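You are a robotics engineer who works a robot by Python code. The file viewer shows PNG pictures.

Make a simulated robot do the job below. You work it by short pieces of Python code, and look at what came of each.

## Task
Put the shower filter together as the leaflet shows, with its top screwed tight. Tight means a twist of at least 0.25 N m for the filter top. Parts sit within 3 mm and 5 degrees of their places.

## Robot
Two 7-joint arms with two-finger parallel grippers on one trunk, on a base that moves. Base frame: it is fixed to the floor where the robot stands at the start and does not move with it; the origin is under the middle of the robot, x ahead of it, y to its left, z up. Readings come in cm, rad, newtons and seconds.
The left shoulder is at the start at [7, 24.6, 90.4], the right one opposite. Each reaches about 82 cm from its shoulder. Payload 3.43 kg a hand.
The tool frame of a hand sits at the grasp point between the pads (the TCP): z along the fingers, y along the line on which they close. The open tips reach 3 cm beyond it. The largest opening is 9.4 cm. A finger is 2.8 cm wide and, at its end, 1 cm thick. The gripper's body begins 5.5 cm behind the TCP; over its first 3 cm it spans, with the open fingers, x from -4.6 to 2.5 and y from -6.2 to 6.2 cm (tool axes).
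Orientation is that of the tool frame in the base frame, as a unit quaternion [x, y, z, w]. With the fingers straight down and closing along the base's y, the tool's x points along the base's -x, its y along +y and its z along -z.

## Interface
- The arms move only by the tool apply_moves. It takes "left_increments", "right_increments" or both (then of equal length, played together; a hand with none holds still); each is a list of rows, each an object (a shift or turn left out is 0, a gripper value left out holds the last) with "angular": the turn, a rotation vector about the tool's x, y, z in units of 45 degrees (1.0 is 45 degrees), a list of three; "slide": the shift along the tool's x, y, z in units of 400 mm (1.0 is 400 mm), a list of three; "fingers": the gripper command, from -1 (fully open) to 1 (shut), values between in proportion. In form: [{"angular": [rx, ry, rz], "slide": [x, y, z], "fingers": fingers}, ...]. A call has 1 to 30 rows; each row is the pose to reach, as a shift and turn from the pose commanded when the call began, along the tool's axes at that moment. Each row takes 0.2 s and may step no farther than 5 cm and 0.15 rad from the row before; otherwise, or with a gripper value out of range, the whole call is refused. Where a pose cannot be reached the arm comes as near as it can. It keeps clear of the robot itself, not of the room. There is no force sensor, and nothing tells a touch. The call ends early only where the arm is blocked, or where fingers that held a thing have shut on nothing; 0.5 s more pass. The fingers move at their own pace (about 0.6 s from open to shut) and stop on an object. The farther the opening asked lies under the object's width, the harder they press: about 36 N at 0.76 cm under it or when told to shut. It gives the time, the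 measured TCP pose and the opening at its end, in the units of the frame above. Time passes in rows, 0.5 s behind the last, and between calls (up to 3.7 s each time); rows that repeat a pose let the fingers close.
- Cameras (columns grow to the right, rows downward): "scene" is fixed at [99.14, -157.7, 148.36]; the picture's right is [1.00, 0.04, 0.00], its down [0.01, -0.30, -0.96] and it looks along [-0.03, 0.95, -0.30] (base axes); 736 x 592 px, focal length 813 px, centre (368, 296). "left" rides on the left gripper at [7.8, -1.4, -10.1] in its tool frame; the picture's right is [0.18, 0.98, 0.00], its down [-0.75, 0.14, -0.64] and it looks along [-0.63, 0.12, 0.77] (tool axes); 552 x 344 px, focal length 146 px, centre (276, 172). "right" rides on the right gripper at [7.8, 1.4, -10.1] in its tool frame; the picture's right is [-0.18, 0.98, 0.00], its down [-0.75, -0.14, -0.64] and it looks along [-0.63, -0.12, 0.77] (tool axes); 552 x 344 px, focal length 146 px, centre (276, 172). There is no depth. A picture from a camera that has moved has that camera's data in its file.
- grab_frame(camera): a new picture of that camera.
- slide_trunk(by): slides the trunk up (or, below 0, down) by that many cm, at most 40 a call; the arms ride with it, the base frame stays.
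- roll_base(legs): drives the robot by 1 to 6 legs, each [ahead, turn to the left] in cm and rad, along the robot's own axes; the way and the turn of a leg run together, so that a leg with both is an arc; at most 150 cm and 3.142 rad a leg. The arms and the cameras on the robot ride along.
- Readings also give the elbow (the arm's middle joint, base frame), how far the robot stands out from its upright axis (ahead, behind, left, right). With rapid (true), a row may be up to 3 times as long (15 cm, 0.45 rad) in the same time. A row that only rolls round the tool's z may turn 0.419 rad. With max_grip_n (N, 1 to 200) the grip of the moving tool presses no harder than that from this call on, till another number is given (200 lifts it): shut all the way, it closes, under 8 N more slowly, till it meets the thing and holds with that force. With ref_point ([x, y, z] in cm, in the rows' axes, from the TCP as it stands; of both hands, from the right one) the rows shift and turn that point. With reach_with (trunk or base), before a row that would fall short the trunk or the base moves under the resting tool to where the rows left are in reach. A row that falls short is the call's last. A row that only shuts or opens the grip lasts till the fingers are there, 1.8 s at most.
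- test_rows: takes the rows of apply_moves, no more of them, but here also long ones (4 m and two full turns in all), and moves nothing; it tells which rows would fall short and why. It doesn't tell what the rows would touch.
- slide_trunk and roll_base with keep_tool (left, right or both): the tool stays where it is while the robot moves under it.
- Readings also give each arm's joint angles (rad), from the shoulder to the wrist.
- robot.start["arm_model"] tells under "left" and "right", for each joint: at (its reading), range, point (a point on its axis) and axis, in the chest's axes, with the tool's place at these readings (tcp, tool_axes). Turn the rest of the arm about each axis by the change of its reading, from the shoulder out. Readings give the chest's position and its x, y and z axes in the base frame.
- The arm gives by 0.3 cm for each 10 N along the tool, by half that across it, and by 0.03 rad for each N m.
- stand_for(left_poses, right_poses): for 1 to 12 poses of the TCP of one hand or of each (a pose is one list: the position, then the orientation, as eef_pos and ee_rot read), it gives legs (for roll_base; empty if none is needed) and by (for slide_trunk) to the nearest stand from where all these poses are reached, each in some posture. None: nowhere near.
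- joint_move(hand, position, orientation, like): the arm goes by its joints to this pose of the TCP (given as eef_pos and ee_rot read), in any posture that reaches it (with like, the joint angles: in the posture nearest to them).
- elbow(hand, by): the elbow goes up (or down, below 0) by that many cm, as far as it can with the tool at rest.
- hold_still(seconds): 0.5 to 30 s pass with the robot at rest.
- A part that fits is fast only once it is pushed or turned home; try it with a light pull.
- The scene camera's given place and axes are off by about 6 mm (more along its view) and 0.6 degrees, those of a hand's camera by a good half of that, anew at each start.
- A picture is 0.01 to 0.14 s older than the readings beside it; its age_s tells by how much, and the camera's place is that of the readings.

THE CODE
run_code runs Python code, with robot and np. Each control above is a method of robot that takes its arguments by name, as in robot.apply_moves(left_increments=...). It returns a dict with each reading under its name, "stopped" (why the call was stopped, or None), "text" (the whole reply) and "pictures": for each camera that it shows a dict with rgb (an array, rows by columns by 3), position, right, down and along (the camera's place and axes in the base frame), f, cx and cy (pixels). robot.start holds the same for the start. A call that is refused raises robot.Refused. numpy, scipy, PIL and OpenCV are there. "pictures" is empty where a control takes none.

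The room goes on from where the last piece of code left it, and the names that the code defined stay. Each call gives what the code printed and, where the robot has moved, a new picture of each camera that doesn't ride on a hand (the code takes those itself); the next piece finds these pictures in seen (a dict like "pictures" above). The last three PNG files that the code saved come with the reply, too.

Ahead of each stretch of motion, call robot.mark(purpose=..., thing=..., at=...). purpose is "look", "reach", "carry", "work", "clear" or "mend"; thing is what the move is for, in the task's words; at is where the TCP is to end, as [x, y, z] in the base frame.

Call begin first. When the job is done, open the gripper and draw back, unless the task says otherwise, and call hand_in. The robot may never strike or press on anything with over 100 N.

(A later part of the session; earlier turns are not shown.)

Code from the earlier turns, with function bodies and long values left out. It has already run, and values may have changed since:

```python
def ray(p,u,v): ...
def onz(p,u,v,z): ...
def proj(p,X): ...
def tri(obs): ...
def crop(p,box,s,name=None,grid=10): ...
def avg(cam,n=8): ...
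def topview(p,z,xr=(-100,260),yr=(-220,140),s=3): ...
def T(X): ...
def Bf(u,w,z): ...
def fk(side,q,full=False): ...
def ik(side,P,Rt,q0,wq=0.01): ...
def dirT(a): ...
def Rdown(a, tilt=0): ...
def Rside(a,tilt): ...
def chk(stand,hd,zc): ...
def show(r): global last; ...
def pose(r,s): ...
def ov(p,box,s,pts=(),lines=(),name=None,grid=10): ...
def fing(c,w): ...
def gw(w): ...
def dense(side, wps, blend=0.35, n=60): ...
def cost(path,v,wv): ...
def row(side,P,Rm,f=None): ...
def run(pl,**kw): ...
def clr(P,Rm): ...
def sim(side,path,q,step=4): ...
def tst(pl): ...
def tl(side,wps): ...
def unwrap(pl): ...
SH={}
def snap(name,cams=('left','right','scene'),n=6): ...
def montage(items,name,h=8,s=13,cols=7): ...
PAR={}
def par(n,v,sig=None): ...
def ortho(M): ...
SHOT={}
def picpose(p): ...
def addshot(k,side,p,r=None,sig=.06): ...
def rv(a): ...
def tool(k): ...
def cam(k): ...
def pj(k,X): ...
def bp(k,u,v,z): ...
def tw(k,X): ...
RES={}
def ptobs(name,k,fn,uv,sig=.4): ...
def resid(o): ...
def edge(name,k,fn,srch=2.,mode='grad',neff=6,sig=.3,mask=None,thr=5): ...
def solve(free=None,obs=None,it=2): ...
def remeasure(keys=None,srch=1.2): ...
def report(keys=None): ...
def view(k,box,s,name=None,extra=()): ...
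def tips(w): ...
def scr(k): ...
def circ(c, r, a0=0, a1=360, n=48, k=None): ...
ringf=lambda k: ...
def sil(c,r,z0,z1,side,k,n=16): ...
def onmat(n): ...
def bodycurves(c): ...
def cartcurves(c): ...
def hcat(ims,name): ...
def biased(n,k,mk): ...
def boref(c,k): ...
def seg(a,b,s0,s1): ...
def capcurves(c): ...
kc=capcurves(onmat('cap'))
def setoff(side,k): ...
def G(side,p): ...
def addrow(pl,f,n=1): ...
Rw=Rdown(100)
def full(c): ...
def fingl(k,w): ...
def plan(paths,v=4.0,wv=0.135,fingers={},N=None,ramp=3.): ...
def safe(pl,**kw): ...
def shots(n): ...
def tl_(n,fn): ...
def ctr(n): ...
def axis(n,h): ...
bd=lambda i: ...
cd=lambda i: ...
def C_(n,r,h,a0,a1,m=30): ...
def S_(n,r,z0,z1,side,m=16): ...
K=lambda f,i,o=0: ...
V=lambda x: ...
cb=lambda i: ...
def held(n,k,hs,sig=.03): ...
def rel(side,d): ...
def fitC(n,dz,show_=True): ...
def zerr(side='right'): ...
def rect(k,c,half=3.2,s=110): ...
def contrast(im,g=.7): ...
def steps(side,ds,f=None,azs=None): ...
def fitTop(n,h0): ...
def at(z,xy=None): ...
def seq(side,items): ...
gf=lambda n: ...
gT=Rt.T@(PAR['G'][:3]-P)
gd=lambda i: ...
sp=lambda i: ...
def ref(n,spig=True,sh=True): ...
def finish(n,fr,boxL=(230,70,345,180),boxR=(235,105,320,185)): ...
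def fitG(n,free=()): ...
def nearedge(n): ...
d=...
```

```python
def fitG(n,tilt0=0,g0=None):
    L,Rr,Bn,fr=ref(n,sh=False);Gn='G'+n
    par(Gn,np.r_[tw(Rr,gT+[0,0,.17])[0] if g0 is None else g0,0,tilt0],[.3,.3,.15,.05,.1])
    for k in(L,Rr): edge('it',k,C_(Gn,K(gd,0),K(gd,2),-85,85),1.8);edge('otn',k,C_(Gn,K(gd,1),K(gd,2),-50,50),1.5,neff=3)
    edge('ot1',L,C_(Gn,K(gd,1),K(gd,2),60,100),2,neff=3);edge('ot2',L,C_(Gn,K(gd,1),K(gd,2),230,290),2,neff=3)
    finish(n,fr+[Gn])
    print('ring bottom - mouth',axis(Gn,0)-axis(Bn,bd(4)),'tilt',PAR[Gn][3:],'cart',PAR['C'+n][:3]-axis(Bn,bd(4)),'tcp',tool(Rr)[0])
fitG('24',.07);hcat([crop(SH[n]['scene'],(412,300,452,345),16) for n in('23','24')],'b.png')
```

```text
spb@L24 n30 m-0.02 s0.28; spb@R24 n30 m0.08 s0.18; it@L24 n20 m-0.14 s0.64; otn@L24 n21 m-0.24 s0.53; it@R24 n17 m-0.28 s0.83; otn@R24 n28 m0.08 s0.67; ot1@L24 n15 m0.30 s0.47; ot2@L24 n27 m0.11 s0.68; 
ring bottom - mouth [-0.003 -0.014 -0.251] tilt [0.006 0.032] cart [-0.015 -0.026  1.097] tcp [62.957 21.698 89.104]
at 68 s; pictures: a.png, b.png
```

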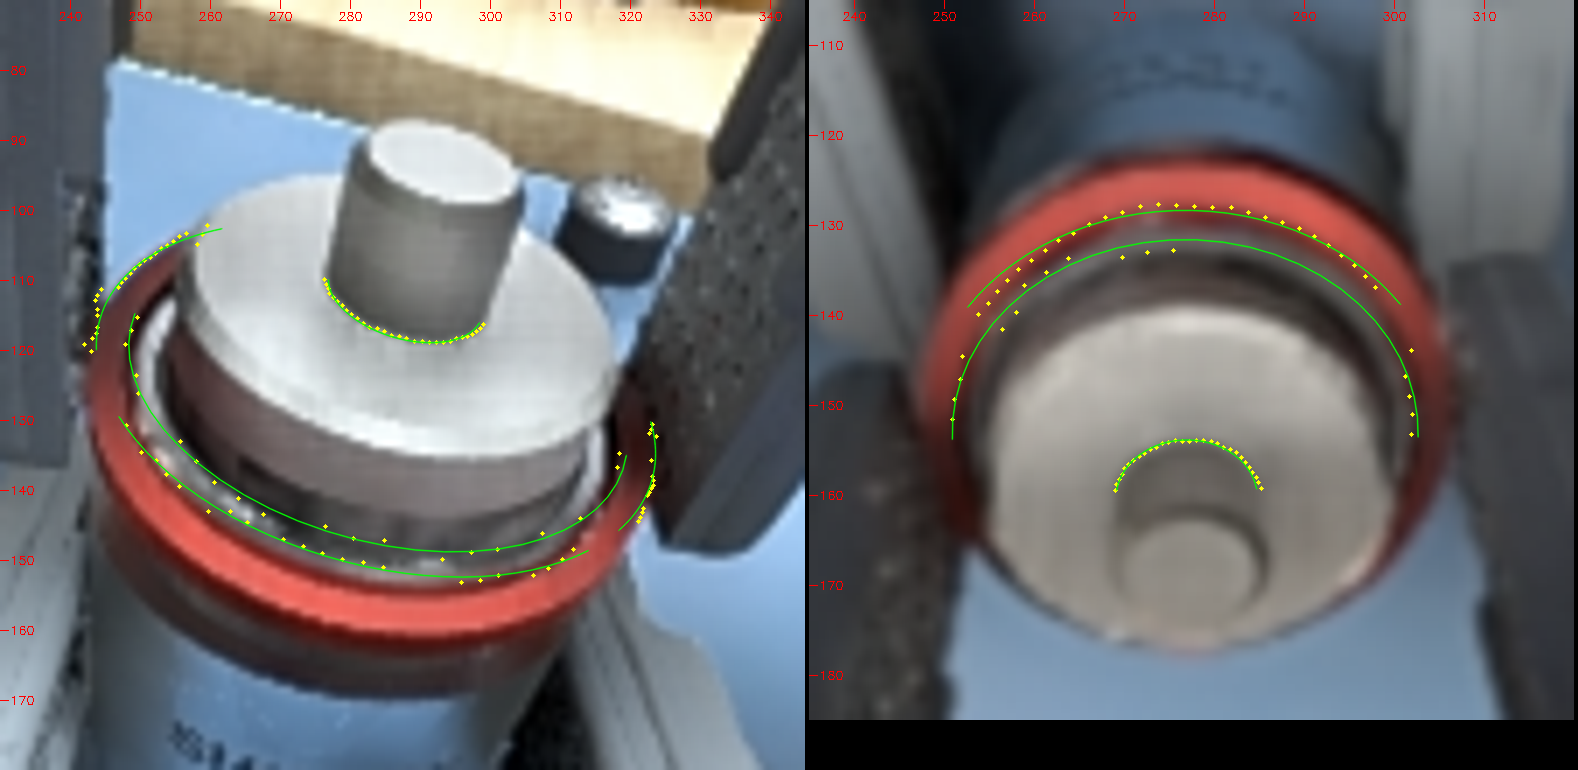

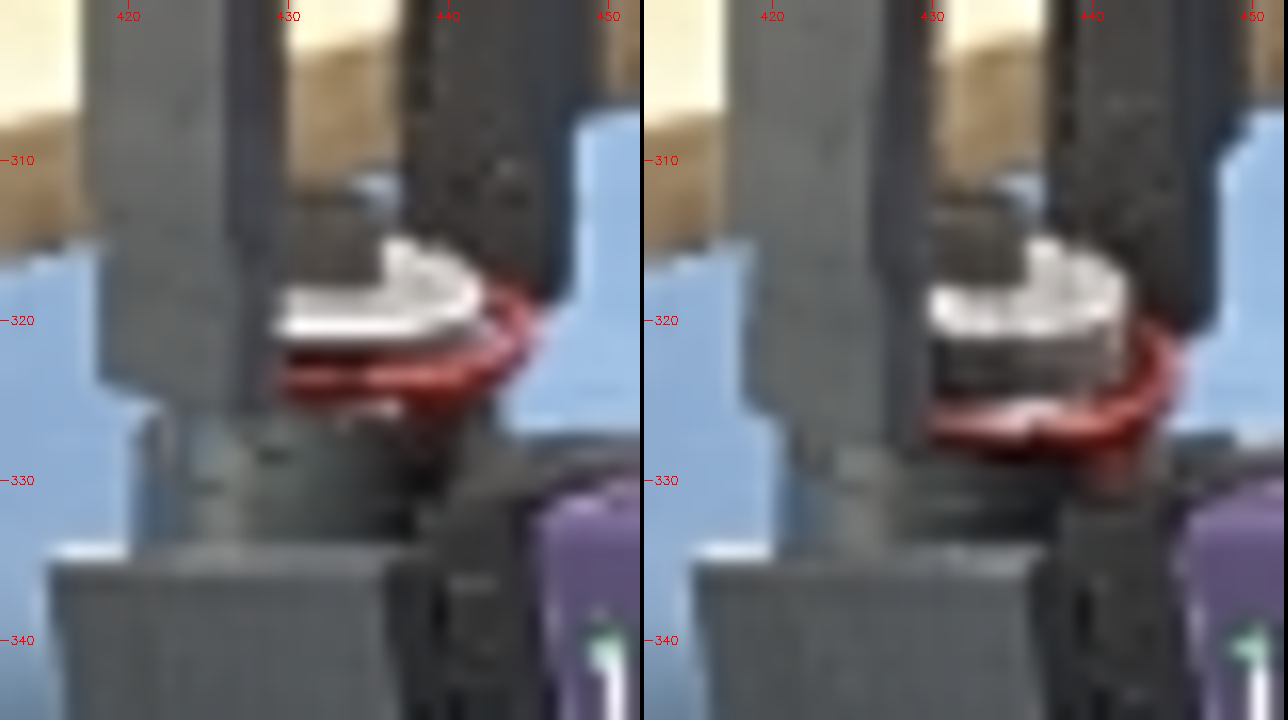

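```python
fitG('24',-.09)
```

```text
spb@L24 n30 m0.01 s0.28; spb@R24 n30 m0.12 s0.14; it@L24 n28 m-0.20 s0.48; otn@L24 n7 m0.51 s0.18; it@R24 n29 m-0.32 s0.33; otn@R24 n30 m0.50 s0.24; ot1@L24 n23 m0.06 s0.39; ot2@L24 n26 m0.06 s0.42; 
ring bottom - mouth [-0.017 -0.17  -0.282] tilt [-0.011 -0.12 ] cart [-0.015 -0.02   1.097] tcp [62.966 21.707 89.1  ]
at 68 s; pictures: a.png
```

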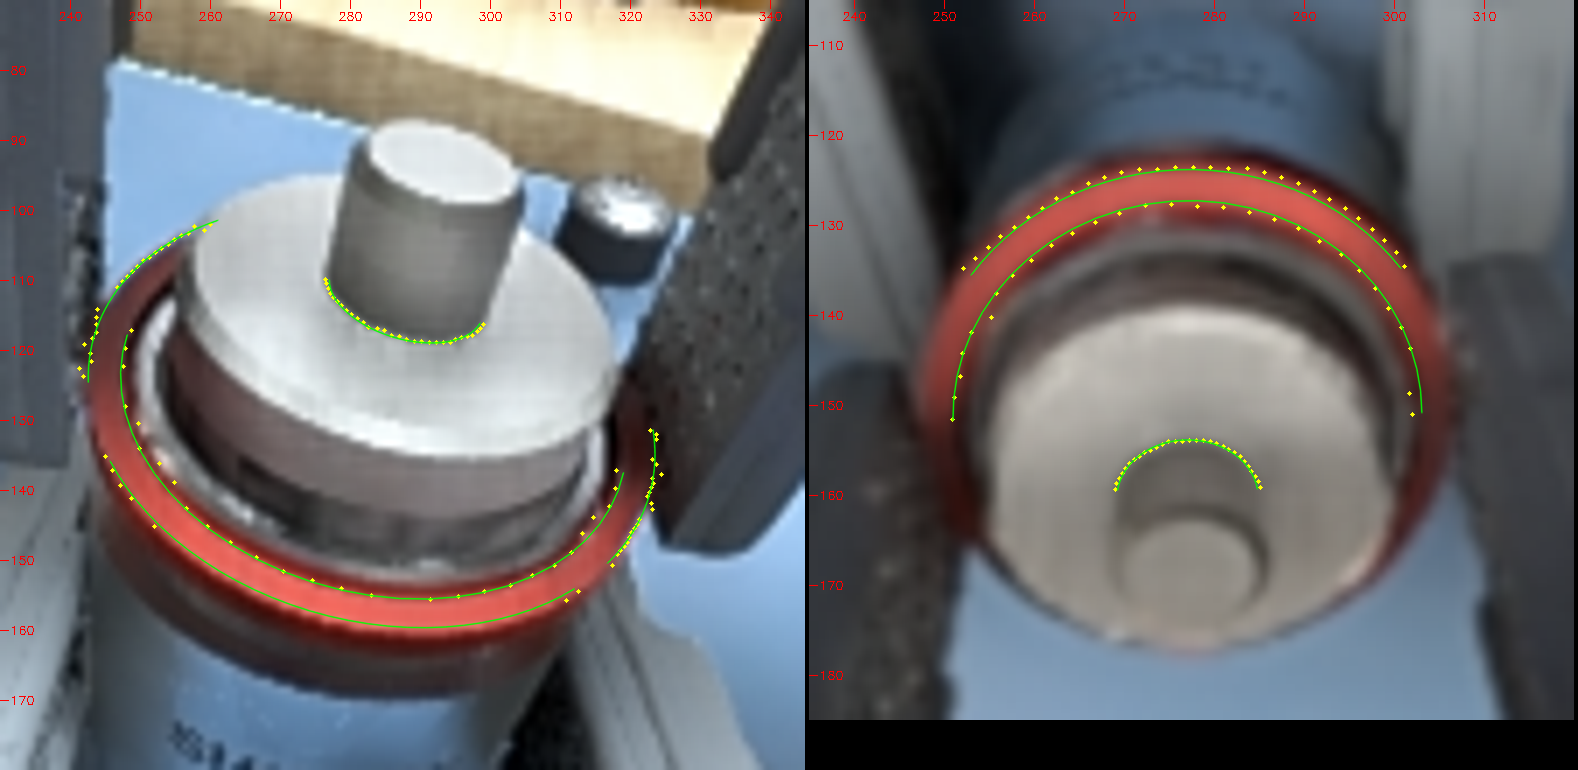

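```python
r=run(steps('right',[(0,.12,.03),(0,.21,.03),(0,.21,-.1),(0,.19,-.28)],1))
d=snap('25');print(nearedge('25'));fitG('25',-.1)
```

```text
t 69.3 stopped None
 chest T [ 74.522 -32.851 100.26 ] hd 116.35 odo [150.07, -12.9, 2.708] out [59.8, 27.2, 31.1, 45.9]
  left [63.134 20.689 82.95 ] w 5.9 q [2.035, -0.213, 0.843, 1.738, 0.014, 1.365, 1.979] elb [ 45. -11. 111.]
  right [63.04  21.774 88.75 ] w 5.71 q [1.655, 0.614, 1.669, 1.543, 0.904, 2.131, -2.653] elb [ 95.  13. 103.]
  err left [-0.008 -0.156 -0.085] [ 0.002  0.001 -0.003]
  err right [-0.066 -0.124  0.08 ] [0.001 0.004 0.003]
125.61090392470254
spb@L25 n30 m0.01 s0.28; spb@R25 n30 m0.01 s0.17; it@L25 n25 m-0.46 s0.50; otn@L25 n19 m0.29 s0.18; it@R25 n26 m-0.18 s0.41; otn@R25 n29 m0.56 s0.31; ot1@L25 n28 m0.10 s0.41; ot2@L25 n26 m0.19 s0.45; 
ring bottom - mouth [ 0.005  0.002 -0.582] tilt [ 0.024 -0.177] cart [ 0.025 -0.021  1.093] tcp [63.005 21.832 88.829]
at 69 s; pictures: scene, a.png
```

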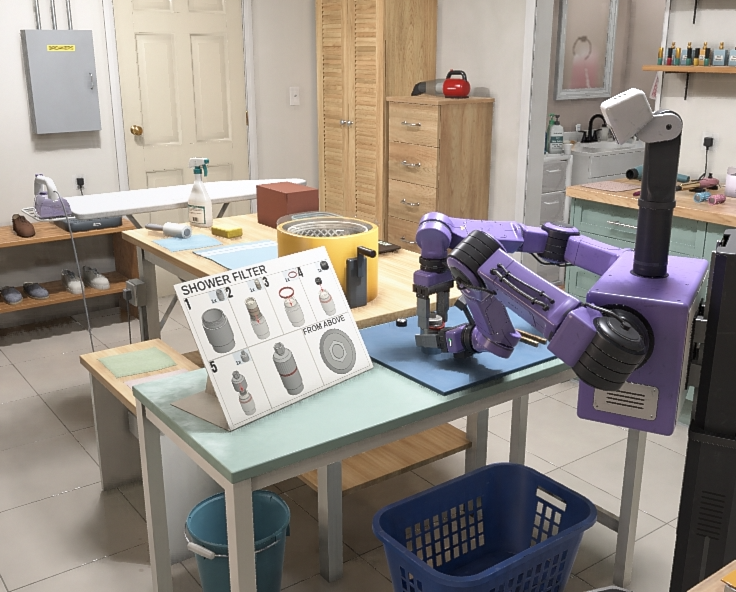

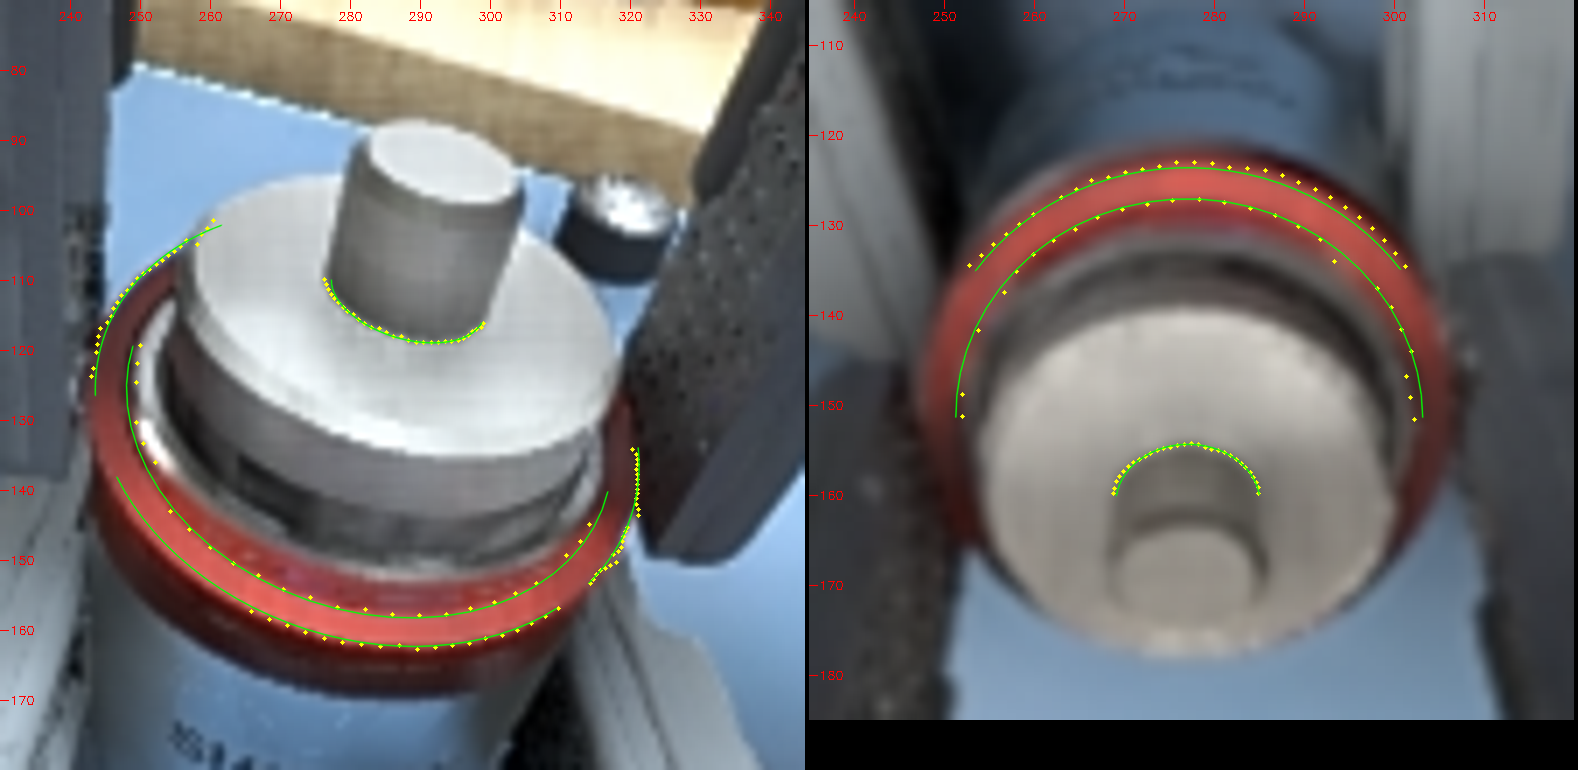

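```python
r=run(steps('right',[(0,.08,0),(0,.08,-.15),(0,.08,-.3),(0,.07,-.42)],1))
d=snap('26');fitG('26',-.13,PAR['G25'][:3]-[0,0,.4])
```

```text
t 70.9 stopped None
 chest T [ 74.515 -32.858 100.26 ] hd 116.34 odo [150.06, -12.9, 2.708] out [59.9, 27.2, 31.1, 46.0]
  left [63.126 20.695 82.95 ] w 5.9 q [2.035, -0.213, 0.843, 1.738, 0.014, 1.367, 1.981] elb [ 45. -11. 111.]
  right [62.945 21.991 88.36 ] w 5.71 q [1.644, 0.616, 1.667, 1.545, 0.902, 2.119, -2.648] elb [ 95.  13. 103.]
  err left [-0.016 -0.149 -0.085] [-0.002  0.004 -0.003]
  err right [-0.162  0.023  0.11 ] [0.001 0.004 0.003]
spb@L26 n30 m0.19 s0.46; spb@R26 n30 m-0.34 s0.31; it@L26 n17 m-0.47 s0.39; otn@L26 n25 m-0.08 s0.49; it@R26 n16 m-0.13 s1.04; otn@R26 n19 m-0.13 s0.52; ot1@L26 n26 m0.31 s0.53; ot2@L26 n19 m0.02 s0.44; 
ring bottom - mouth [ 0.028 -0.027 -0.987] tilt [ 0.022 -0.075] cart [-0.02   0.114  1.085] tcp [62.936 22.037 88.366]
at 71 s; pictures: scene, a.png
```

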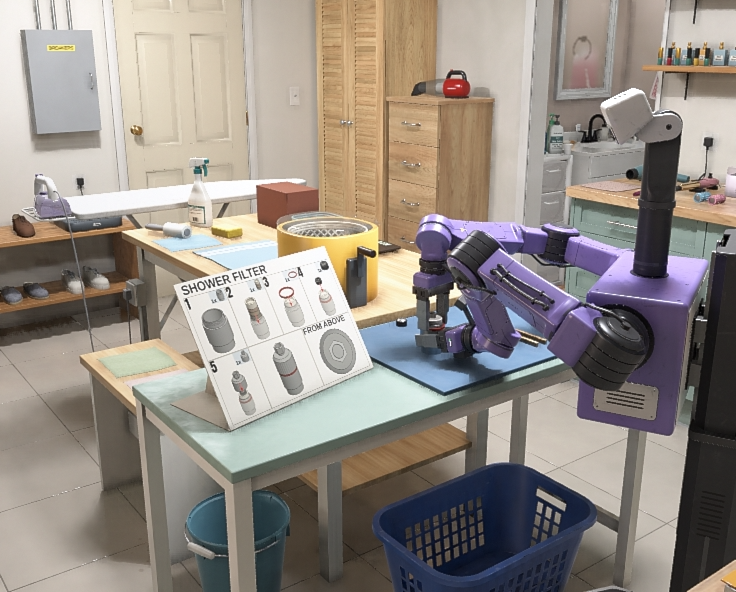

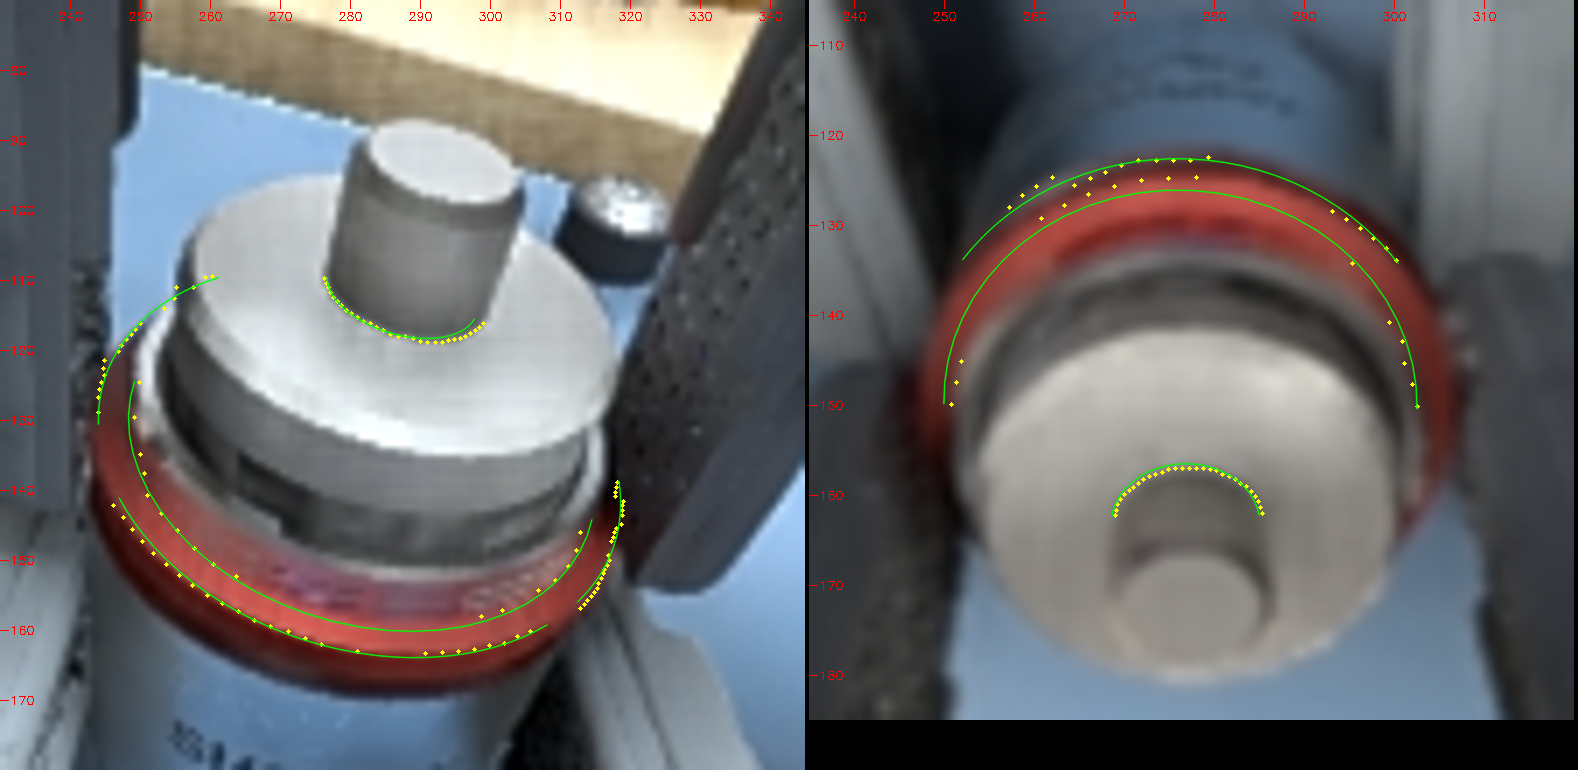

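```python
robot.mark(purpose='work',thing='red ring: press it onto the shoulder',at=list(rel('right',[0,-.08,-.5])))
pl=steps('right',[(0,-.05,-.2),(0,-.08,-.38),(0,-.08,-.5),(0,-.08,-.5)],1);addrow(pl,{'right':gw(6.6)})
r=run(pl)
d=snap('27');hcat([crop(d['left'],(225,80,335,180),8),crop(d['right'],(235,110,320,190),9)],'a.png');hcat([crop(SH[n]['scene'],(412,300,452,345),16) for n in('26','27')],'b.png')
```

```text
t 72.1 stopped None
 chest T [ 74.514 -32.844 100.26 ] hd 116.35 odo [150.06, -12.9, 2.708] out [59.8, 27.2, 31.1, 46.0]
  left [63.134 20.689 82.95 ] w 5.9 q [2.035, -0.213, 0.843, 1.738, 0.014, 1.367, 1.979] elb [ 45. -11. 111.]
  right [63.071 21.749 87.74 ] w 6.59 q [1.634, 0.62, 1.667, 1.552, 0.901, 2.107, -2.637] elb [ 95.  13. 102.]
  err left [-0.008 -0.156 -0.085] [-0.002  0.004 -0.003]
  err right [-0.035 -0.139 -0.01 ] [0.001 0.004 0.003]
at 72 s; pictures: scene, a.png, b.png
```

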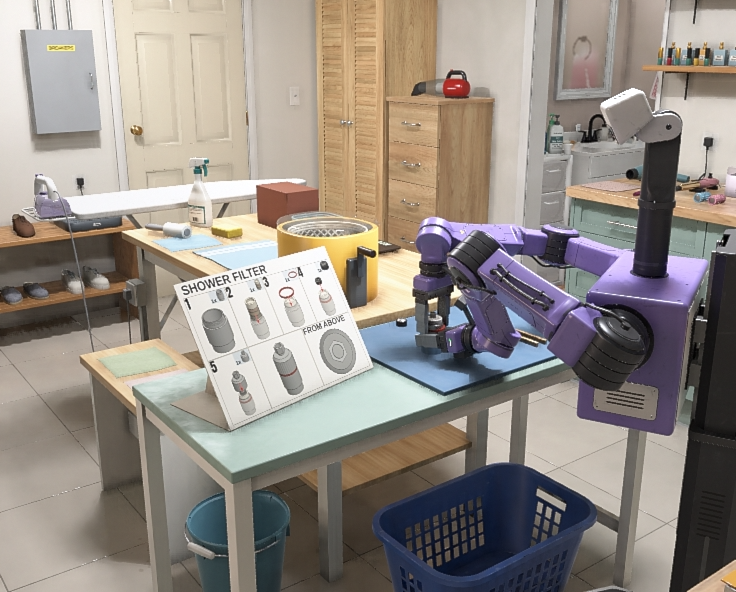

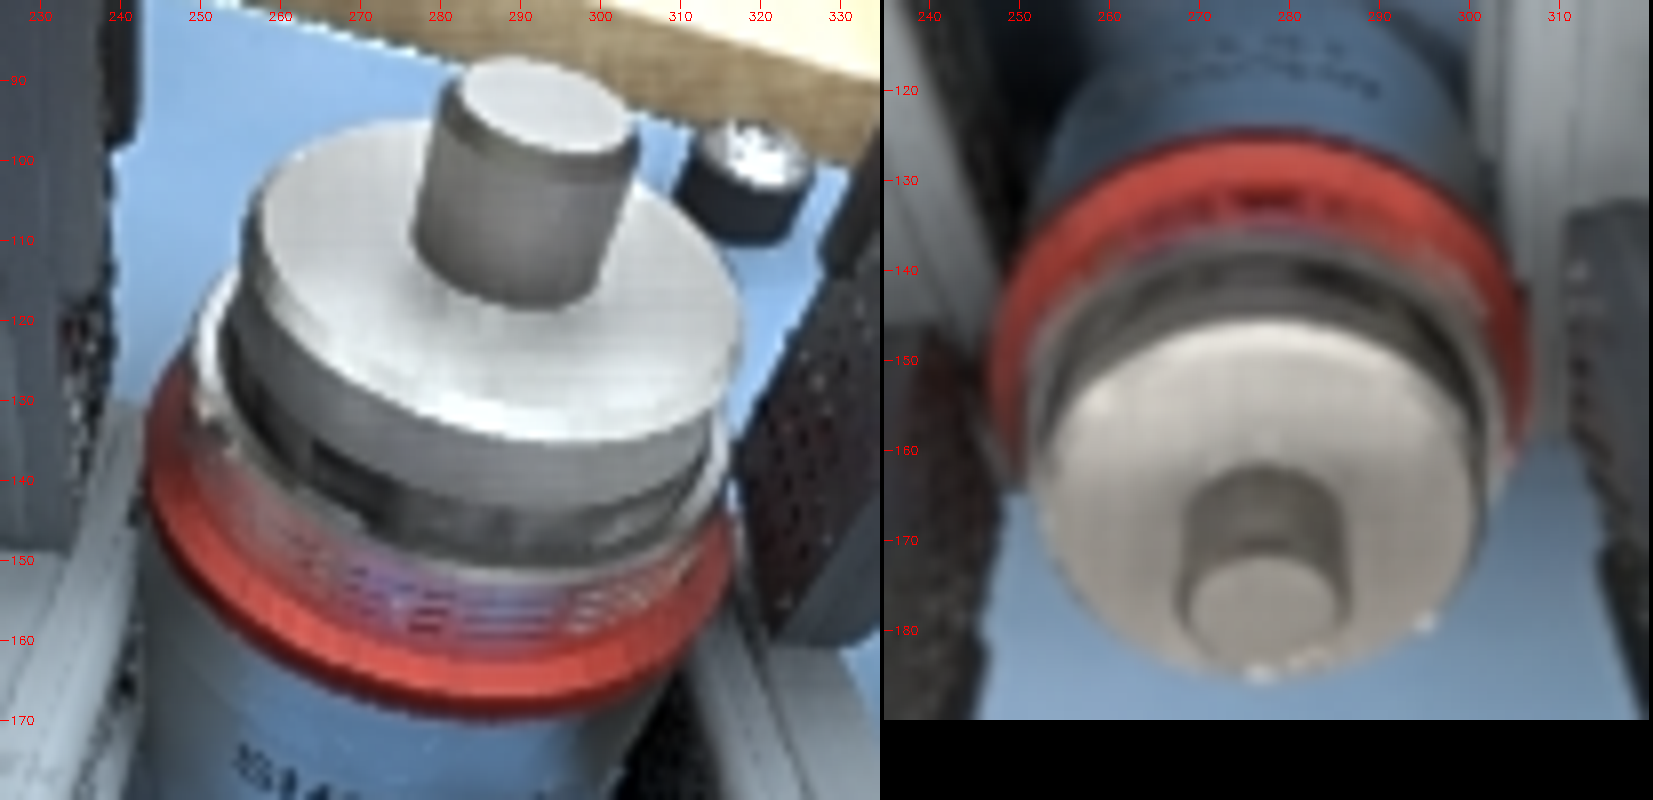

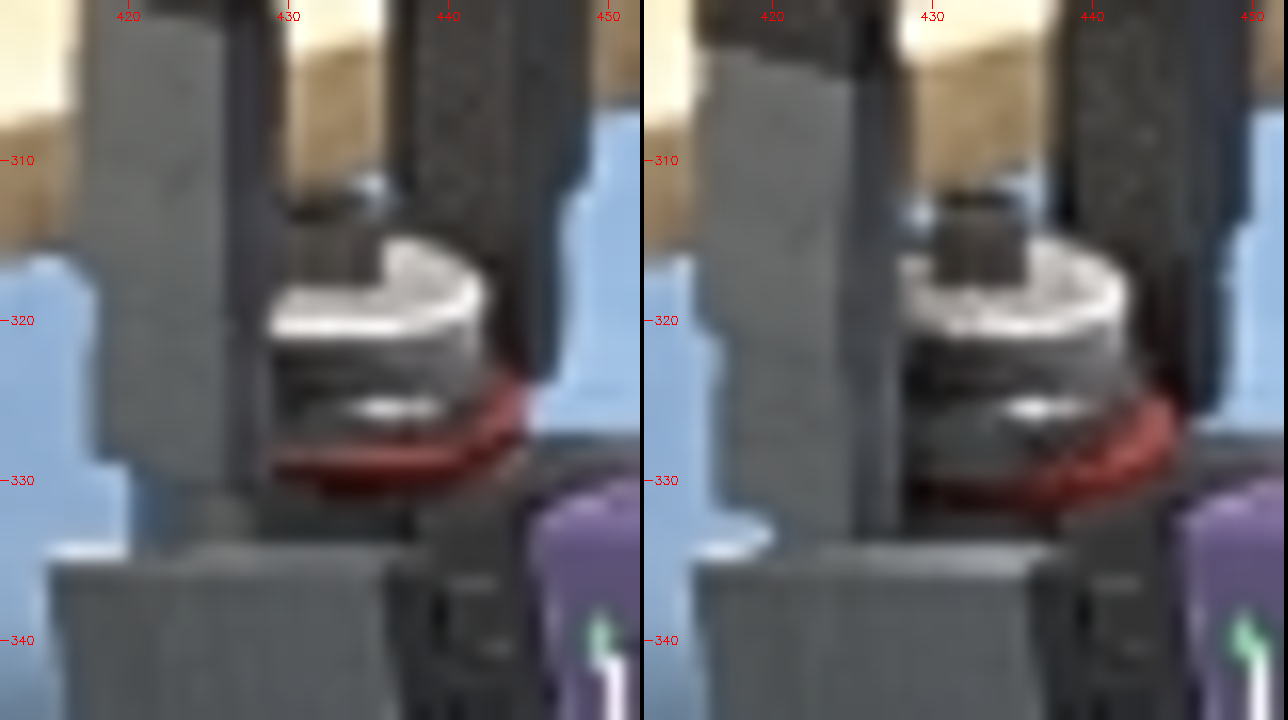

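```python
def tri2(obs):
    A=np.zeros((3,3));b=np.zeros(3)
    for k,u,v in obs:
        C,Rc,f,c=cam(k);d=Rc@np.array([(u-c[0])/f,(v-c[1])/f,1]);d/=np.linalg.norm(d);M=np.eye(3)-np.outer(d,d);A+=M;b+=M@C
    X=np.linalg.solve(A,b);return X,[(pj(k,X)[0]-[u,v]).round(1) for k,u,v in obs]
print('knob end',tri2([('S',373,254),('L4',412,11),('L3',51.5,163)]))
print('crank base',tri2([('S',367,305),('L4',360,100),('L3',92,147)]))
print('drum base',bp('L4',380,101,79.4),bp('L4',312,70,79.4),PAR['cap'])
Rk=Rdown(85);pk=np.array([*PAR['cap'],82.4])
path=dense('right',[(rel('right',[0,.3,5]),Rw),(Bf(*(pk+[-1,-3,7])),Rdown(87)),(Bf(*(pk+[0,0,2])),Rk)],blend=.6)
pl=plan({'right':path},v=3.5,fingers={'right':gw(4.6)})
for i in range(3): pl[0]['right_increments'][i]['fingers']=gw(6.6)
tst(pl)
```

```text
knob end (array([66.769, 50.704, 96.469]), [array([-0.2, -0.6]), array([0.1, 0.5]), array([ 0.5, -0.3])])
crank base (array([69.038, 56.541, 80.401]), [array([-0.4, -0.3]), array([-1.3,  0.5]), array([-1.1, -0.3])])
drum base [76.596 63.807 79.4  ] [54.232 70.558 79.4  ] [68.659 40.727]
{'right_increments': 10} every row is in reach
at 72 s; pictures: scene
```

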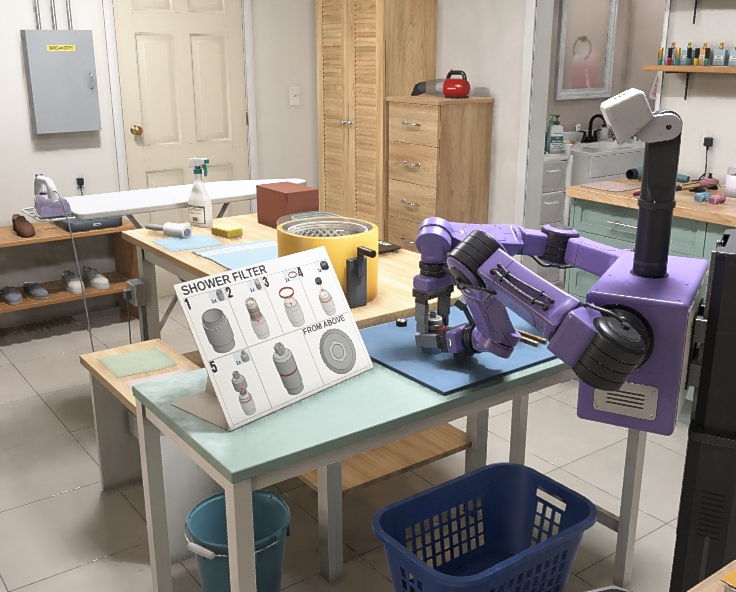

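```python
for i in range(5): pl[0]['right_increments'][i]['fingers']=gw(6.6)
robot.mark(purpose='reach',thing='black mesh cap',at=list(Bf(*pk)))
r=run(pl)
d=snap('28');shots('28')
for n in('bot','sL','sR','top'): edge('cap'+n,'R28',kc[n],2.5,neff=3)
edge('matback','R28',seg('matBR','matBL',.67,.77),2,neff=3);edge('matleft','R28',seg('matFL','matBL',.5,.95),2,neff=3)
sd=solve(it=1);remeasure([k for k in RES if k.endswith('28')]);sd=solve(it=1);report([k for k in RES if k.endswith('28')])
for n in('sh_R28','zm','cap','kd'): print(n,PAR[n],sd[n])
print(tool('R28')[0]);hcat([view('R28',(240,105,320,175),10),crop(d['left'],(235,75,335,180),7)],'a.png');crop(d['right'],(0,0,552,220),3,'r.png',20);crop(d['scene'],(392,300,452,345),16,'b.png')
```

```text
t 75.0 stopped None
 chest T [ 74.565 -32.796 100.47 ] hd 116.34 odo [150.06, -12.9, 2.708] out [74.1, 27.2, 31.1, 37.6]
  left [63.134 20.689 82.95 ] w 5.9 q [2.033, -0.215, 0.841, 1.737, 0.012, 1.367, 1.983] elb [ 45. -11. 111.]
  right [68.662 40.663 84.22 ] w 4.52 q [1.656, 0.332, 1.431, 0.536, 1.086, 1.932, -3.018] elb [ 87.  13. 103.]
  err left [-0.008 -0.156 -0.085] [-0.002  0.004 -0.003]
  err right [ 0.002 -0.063 -0.18 ] [0.    0.004 0.005]
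capbot@R28 n14 m0.01 s0.39; capsL@R28 n2 m0.69 s0.20; capsR@R28 n6 m-0.13 s0.23; captop@R28 n16 m0.16 s0.33; matback@R28 n33 m0.08 s0.15; matleft@R28 n14 m0.02 s0.10; 
sh_R28 [-0.014 -0.002 -0.012  0.    -0.001  0.   ] [0.036 0.04  0.039 0.001 0.001 0.001]
zm [79.091] [0.058]
cap [68.583 40.504] [0.039 0.059]
kd [1.351 1.418] [0.014 0.077]
[68.55  40.69  84.309]
at 75 s; pictures: scene, a.png, r.png, b.png
```

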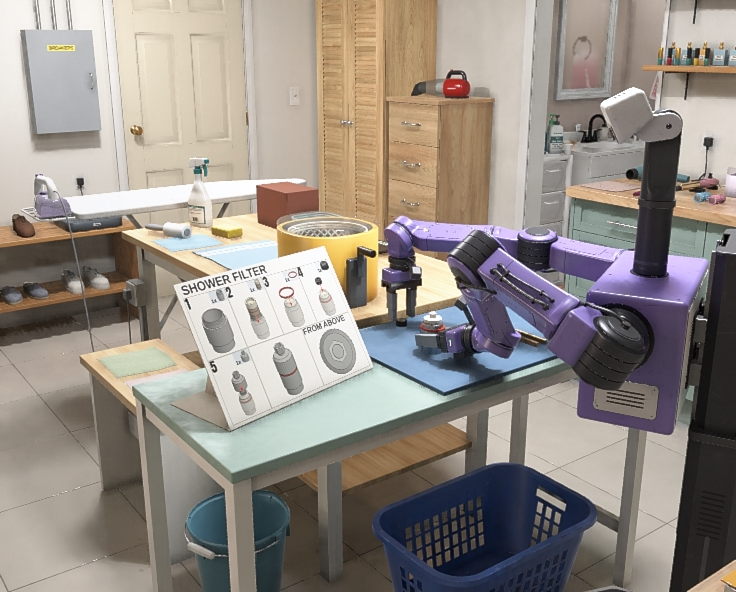

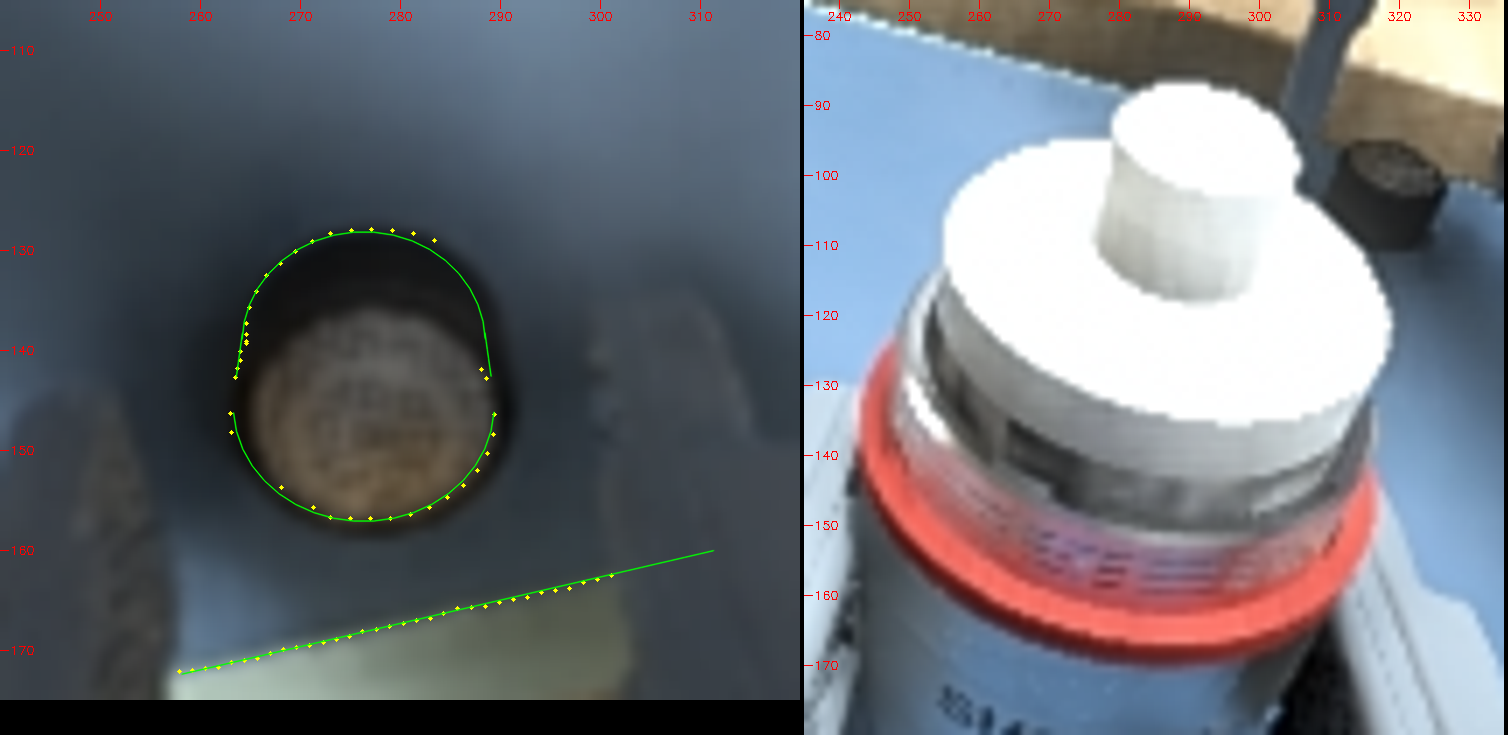

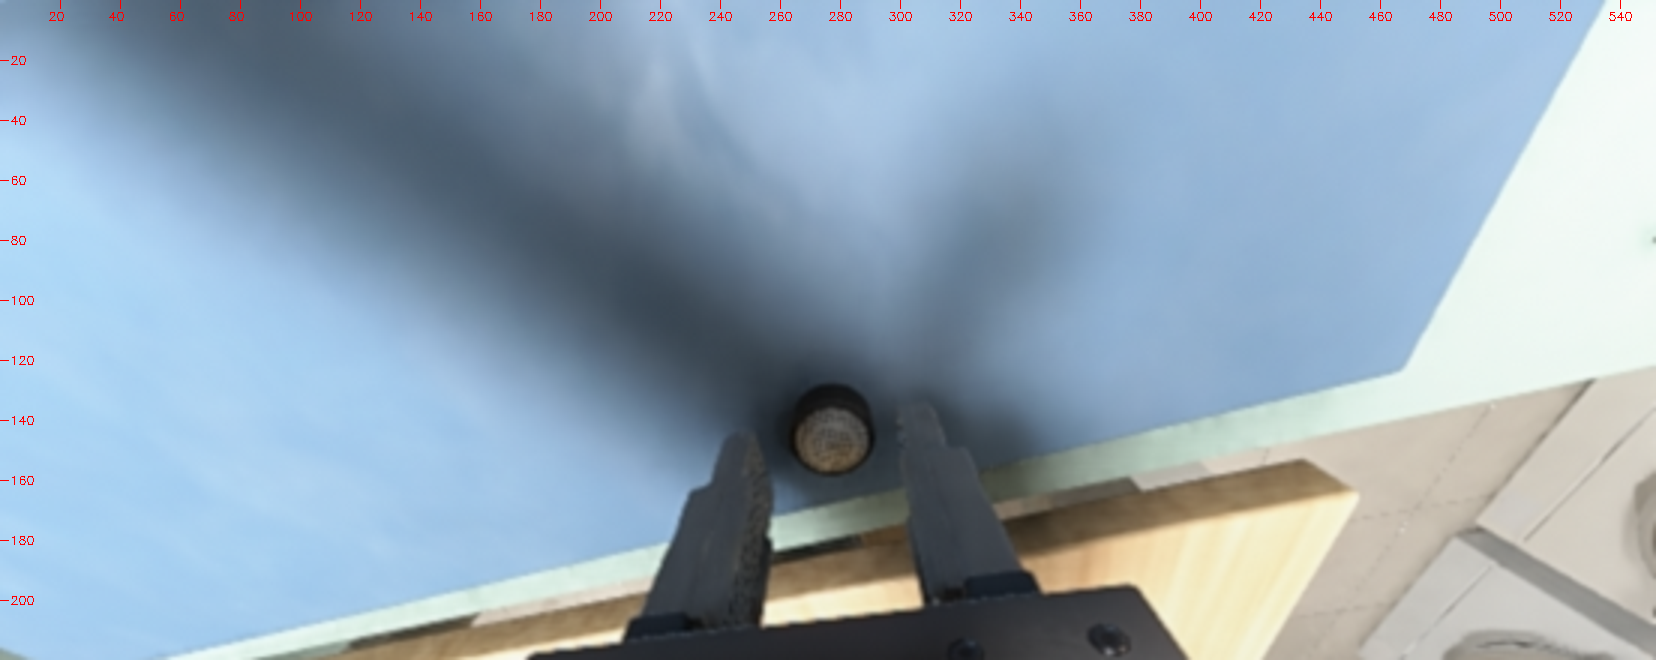

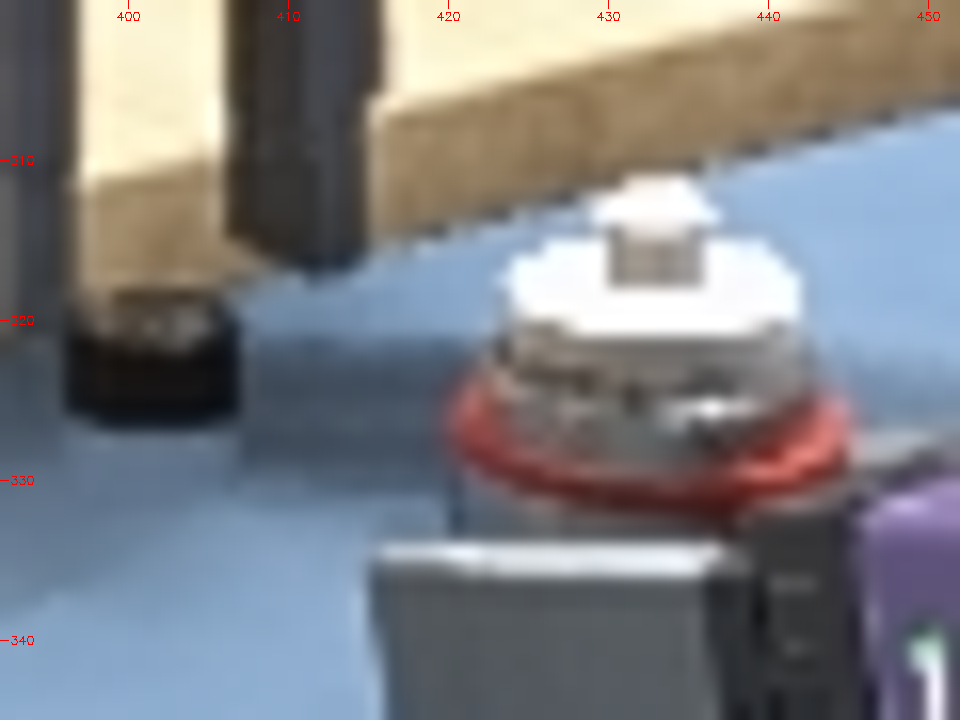

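```python
for n in('bot','sL','sR','top'): del RES['cap'+n+'@R28']
sd=solve(it=2);print(PAR['cap'],PAR['kd'],PAR['zm'],tool('R28')[0])
Rk=Rdown(81)
pl=plan({'right':dense('right',[(Bf(68.7,40.68,82.42),Rk)])},v=.9,fingers={'right':gw(4.0)},ramp=1.6)
addrow(pl,{'right':gw(4.0)});addrow(pl,{'right':1})
r=safe(pl,max_grip_n=20)
d=snap('29');hcat([contrast(crop(d['right'],(245,120,310,185),12),.6),contrast(crop(d['left'],(295,80,340,120),18),.6)],'a.png')
```

```text
[68.657 40.724] [1.451 1.4  ] [79.099] [68.567 40.671 84.302]
{'right_increments': 5} every row is in reach
t 77.2 stopped None
 chest T [ 74.565 -32.796 100.48 ] hd 116.35 odo [150.06, -12.9, 2.708] out [74.1, 27.2, 31.1, 37.6]
  left [63.134 20.689 82.95 ] w 5.9 q [2.033, -0.215, 0.841, 1.737, 0.012, 1.367, 1.983] elb [ 45. -11. 111.]
  right [68.528 40.591 82.33 ] w 2.87 q [1.623, 0.332, 1.442, 0.538, 1.087, 1.895, -2.932] elb [ 87.  13. 102.]
  err left [-0.008 -0.156 -0.085] [-0.002  0.004 -0.003]
  err right [-0.172 -0.089 -0.09 ] [ 0.003  0.005 -0.003]
at 77 s; pictures: scene, a.png
```

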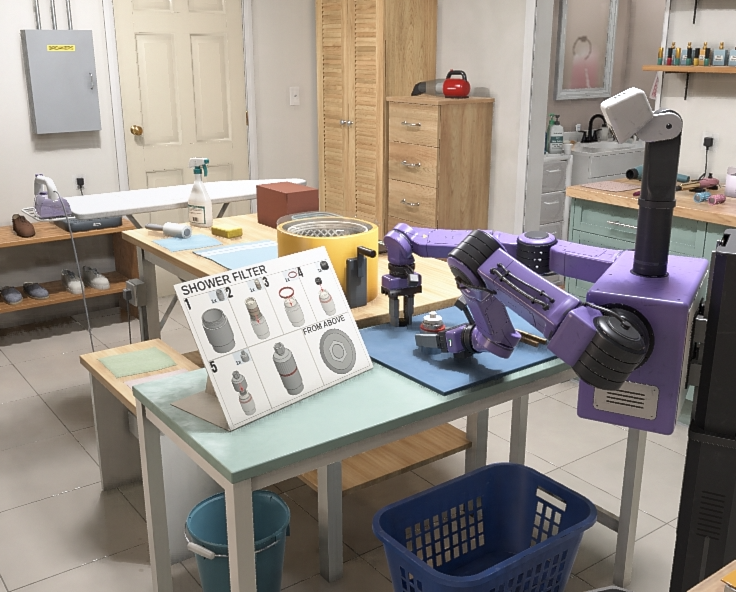

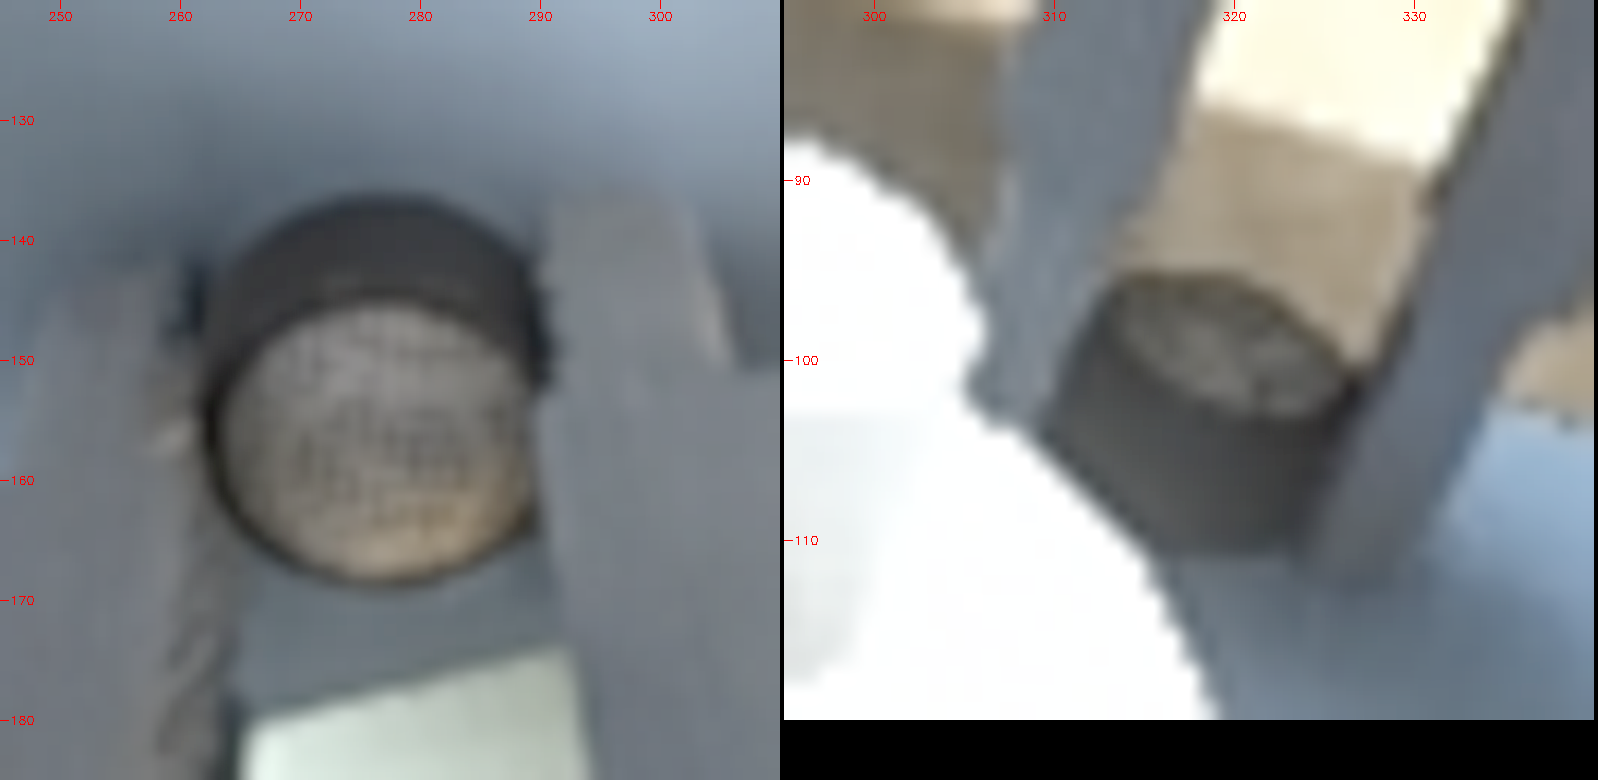

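```python
robot.mark(purpose='carry',thing='black mesh cap onto the cartridge spigot',at=list(at(90.7)))
xy=np.array([63.1,21.85])
path=dense('right',[(rel('right',[-.2,-1.2,6]),Rdown(81)),(at(94.2,xy+[.4,2]),Rdown(98)),(at(92.5,xy),Rw)],blend=.6)
r=safe(plan({'right':path},v=2.6,fingers={'right':1},ramp=4))
d=snap('30');hcat([contrast(crop(d['left'],(245,35,345,145),8)),contrast(crop(d['right'],(245,110,310,180),12))],'a.png');crop(d['scene'],(412,290,452,335),18,'b.png')
```

```text
{'right_increments': 13} every row is in reach
t 80.3 stopped None
 chest T [ 74.557 -32.79  100.42 ] hd 116.34 odo [150.06, -12.9, 2.708] out [59.6, 27.2, 31.1, 45.4]
  left [63.126 20.695 82.95 ] w 5.9 q [2.033, -0.215, 0.841, 1.737, 0.012, 1.367, 1.981] elb [ 45. -11. 111.]
  right [62.928 21.762 92.43 ] w 2.87 q [1.847, 0.6, 1.513, 1.513, 1.087, 2.072, -2.635] elb [ 95.  12. 107.]
  err left [-0.016 -0.149 -0.085] [-0.002  0.004 -0.003]
  err right [-0.172 -0.088 -0.07 ] [ 0.    -0.004  0.001]
at 80 s; pictures: scene, a.png, b.png
```

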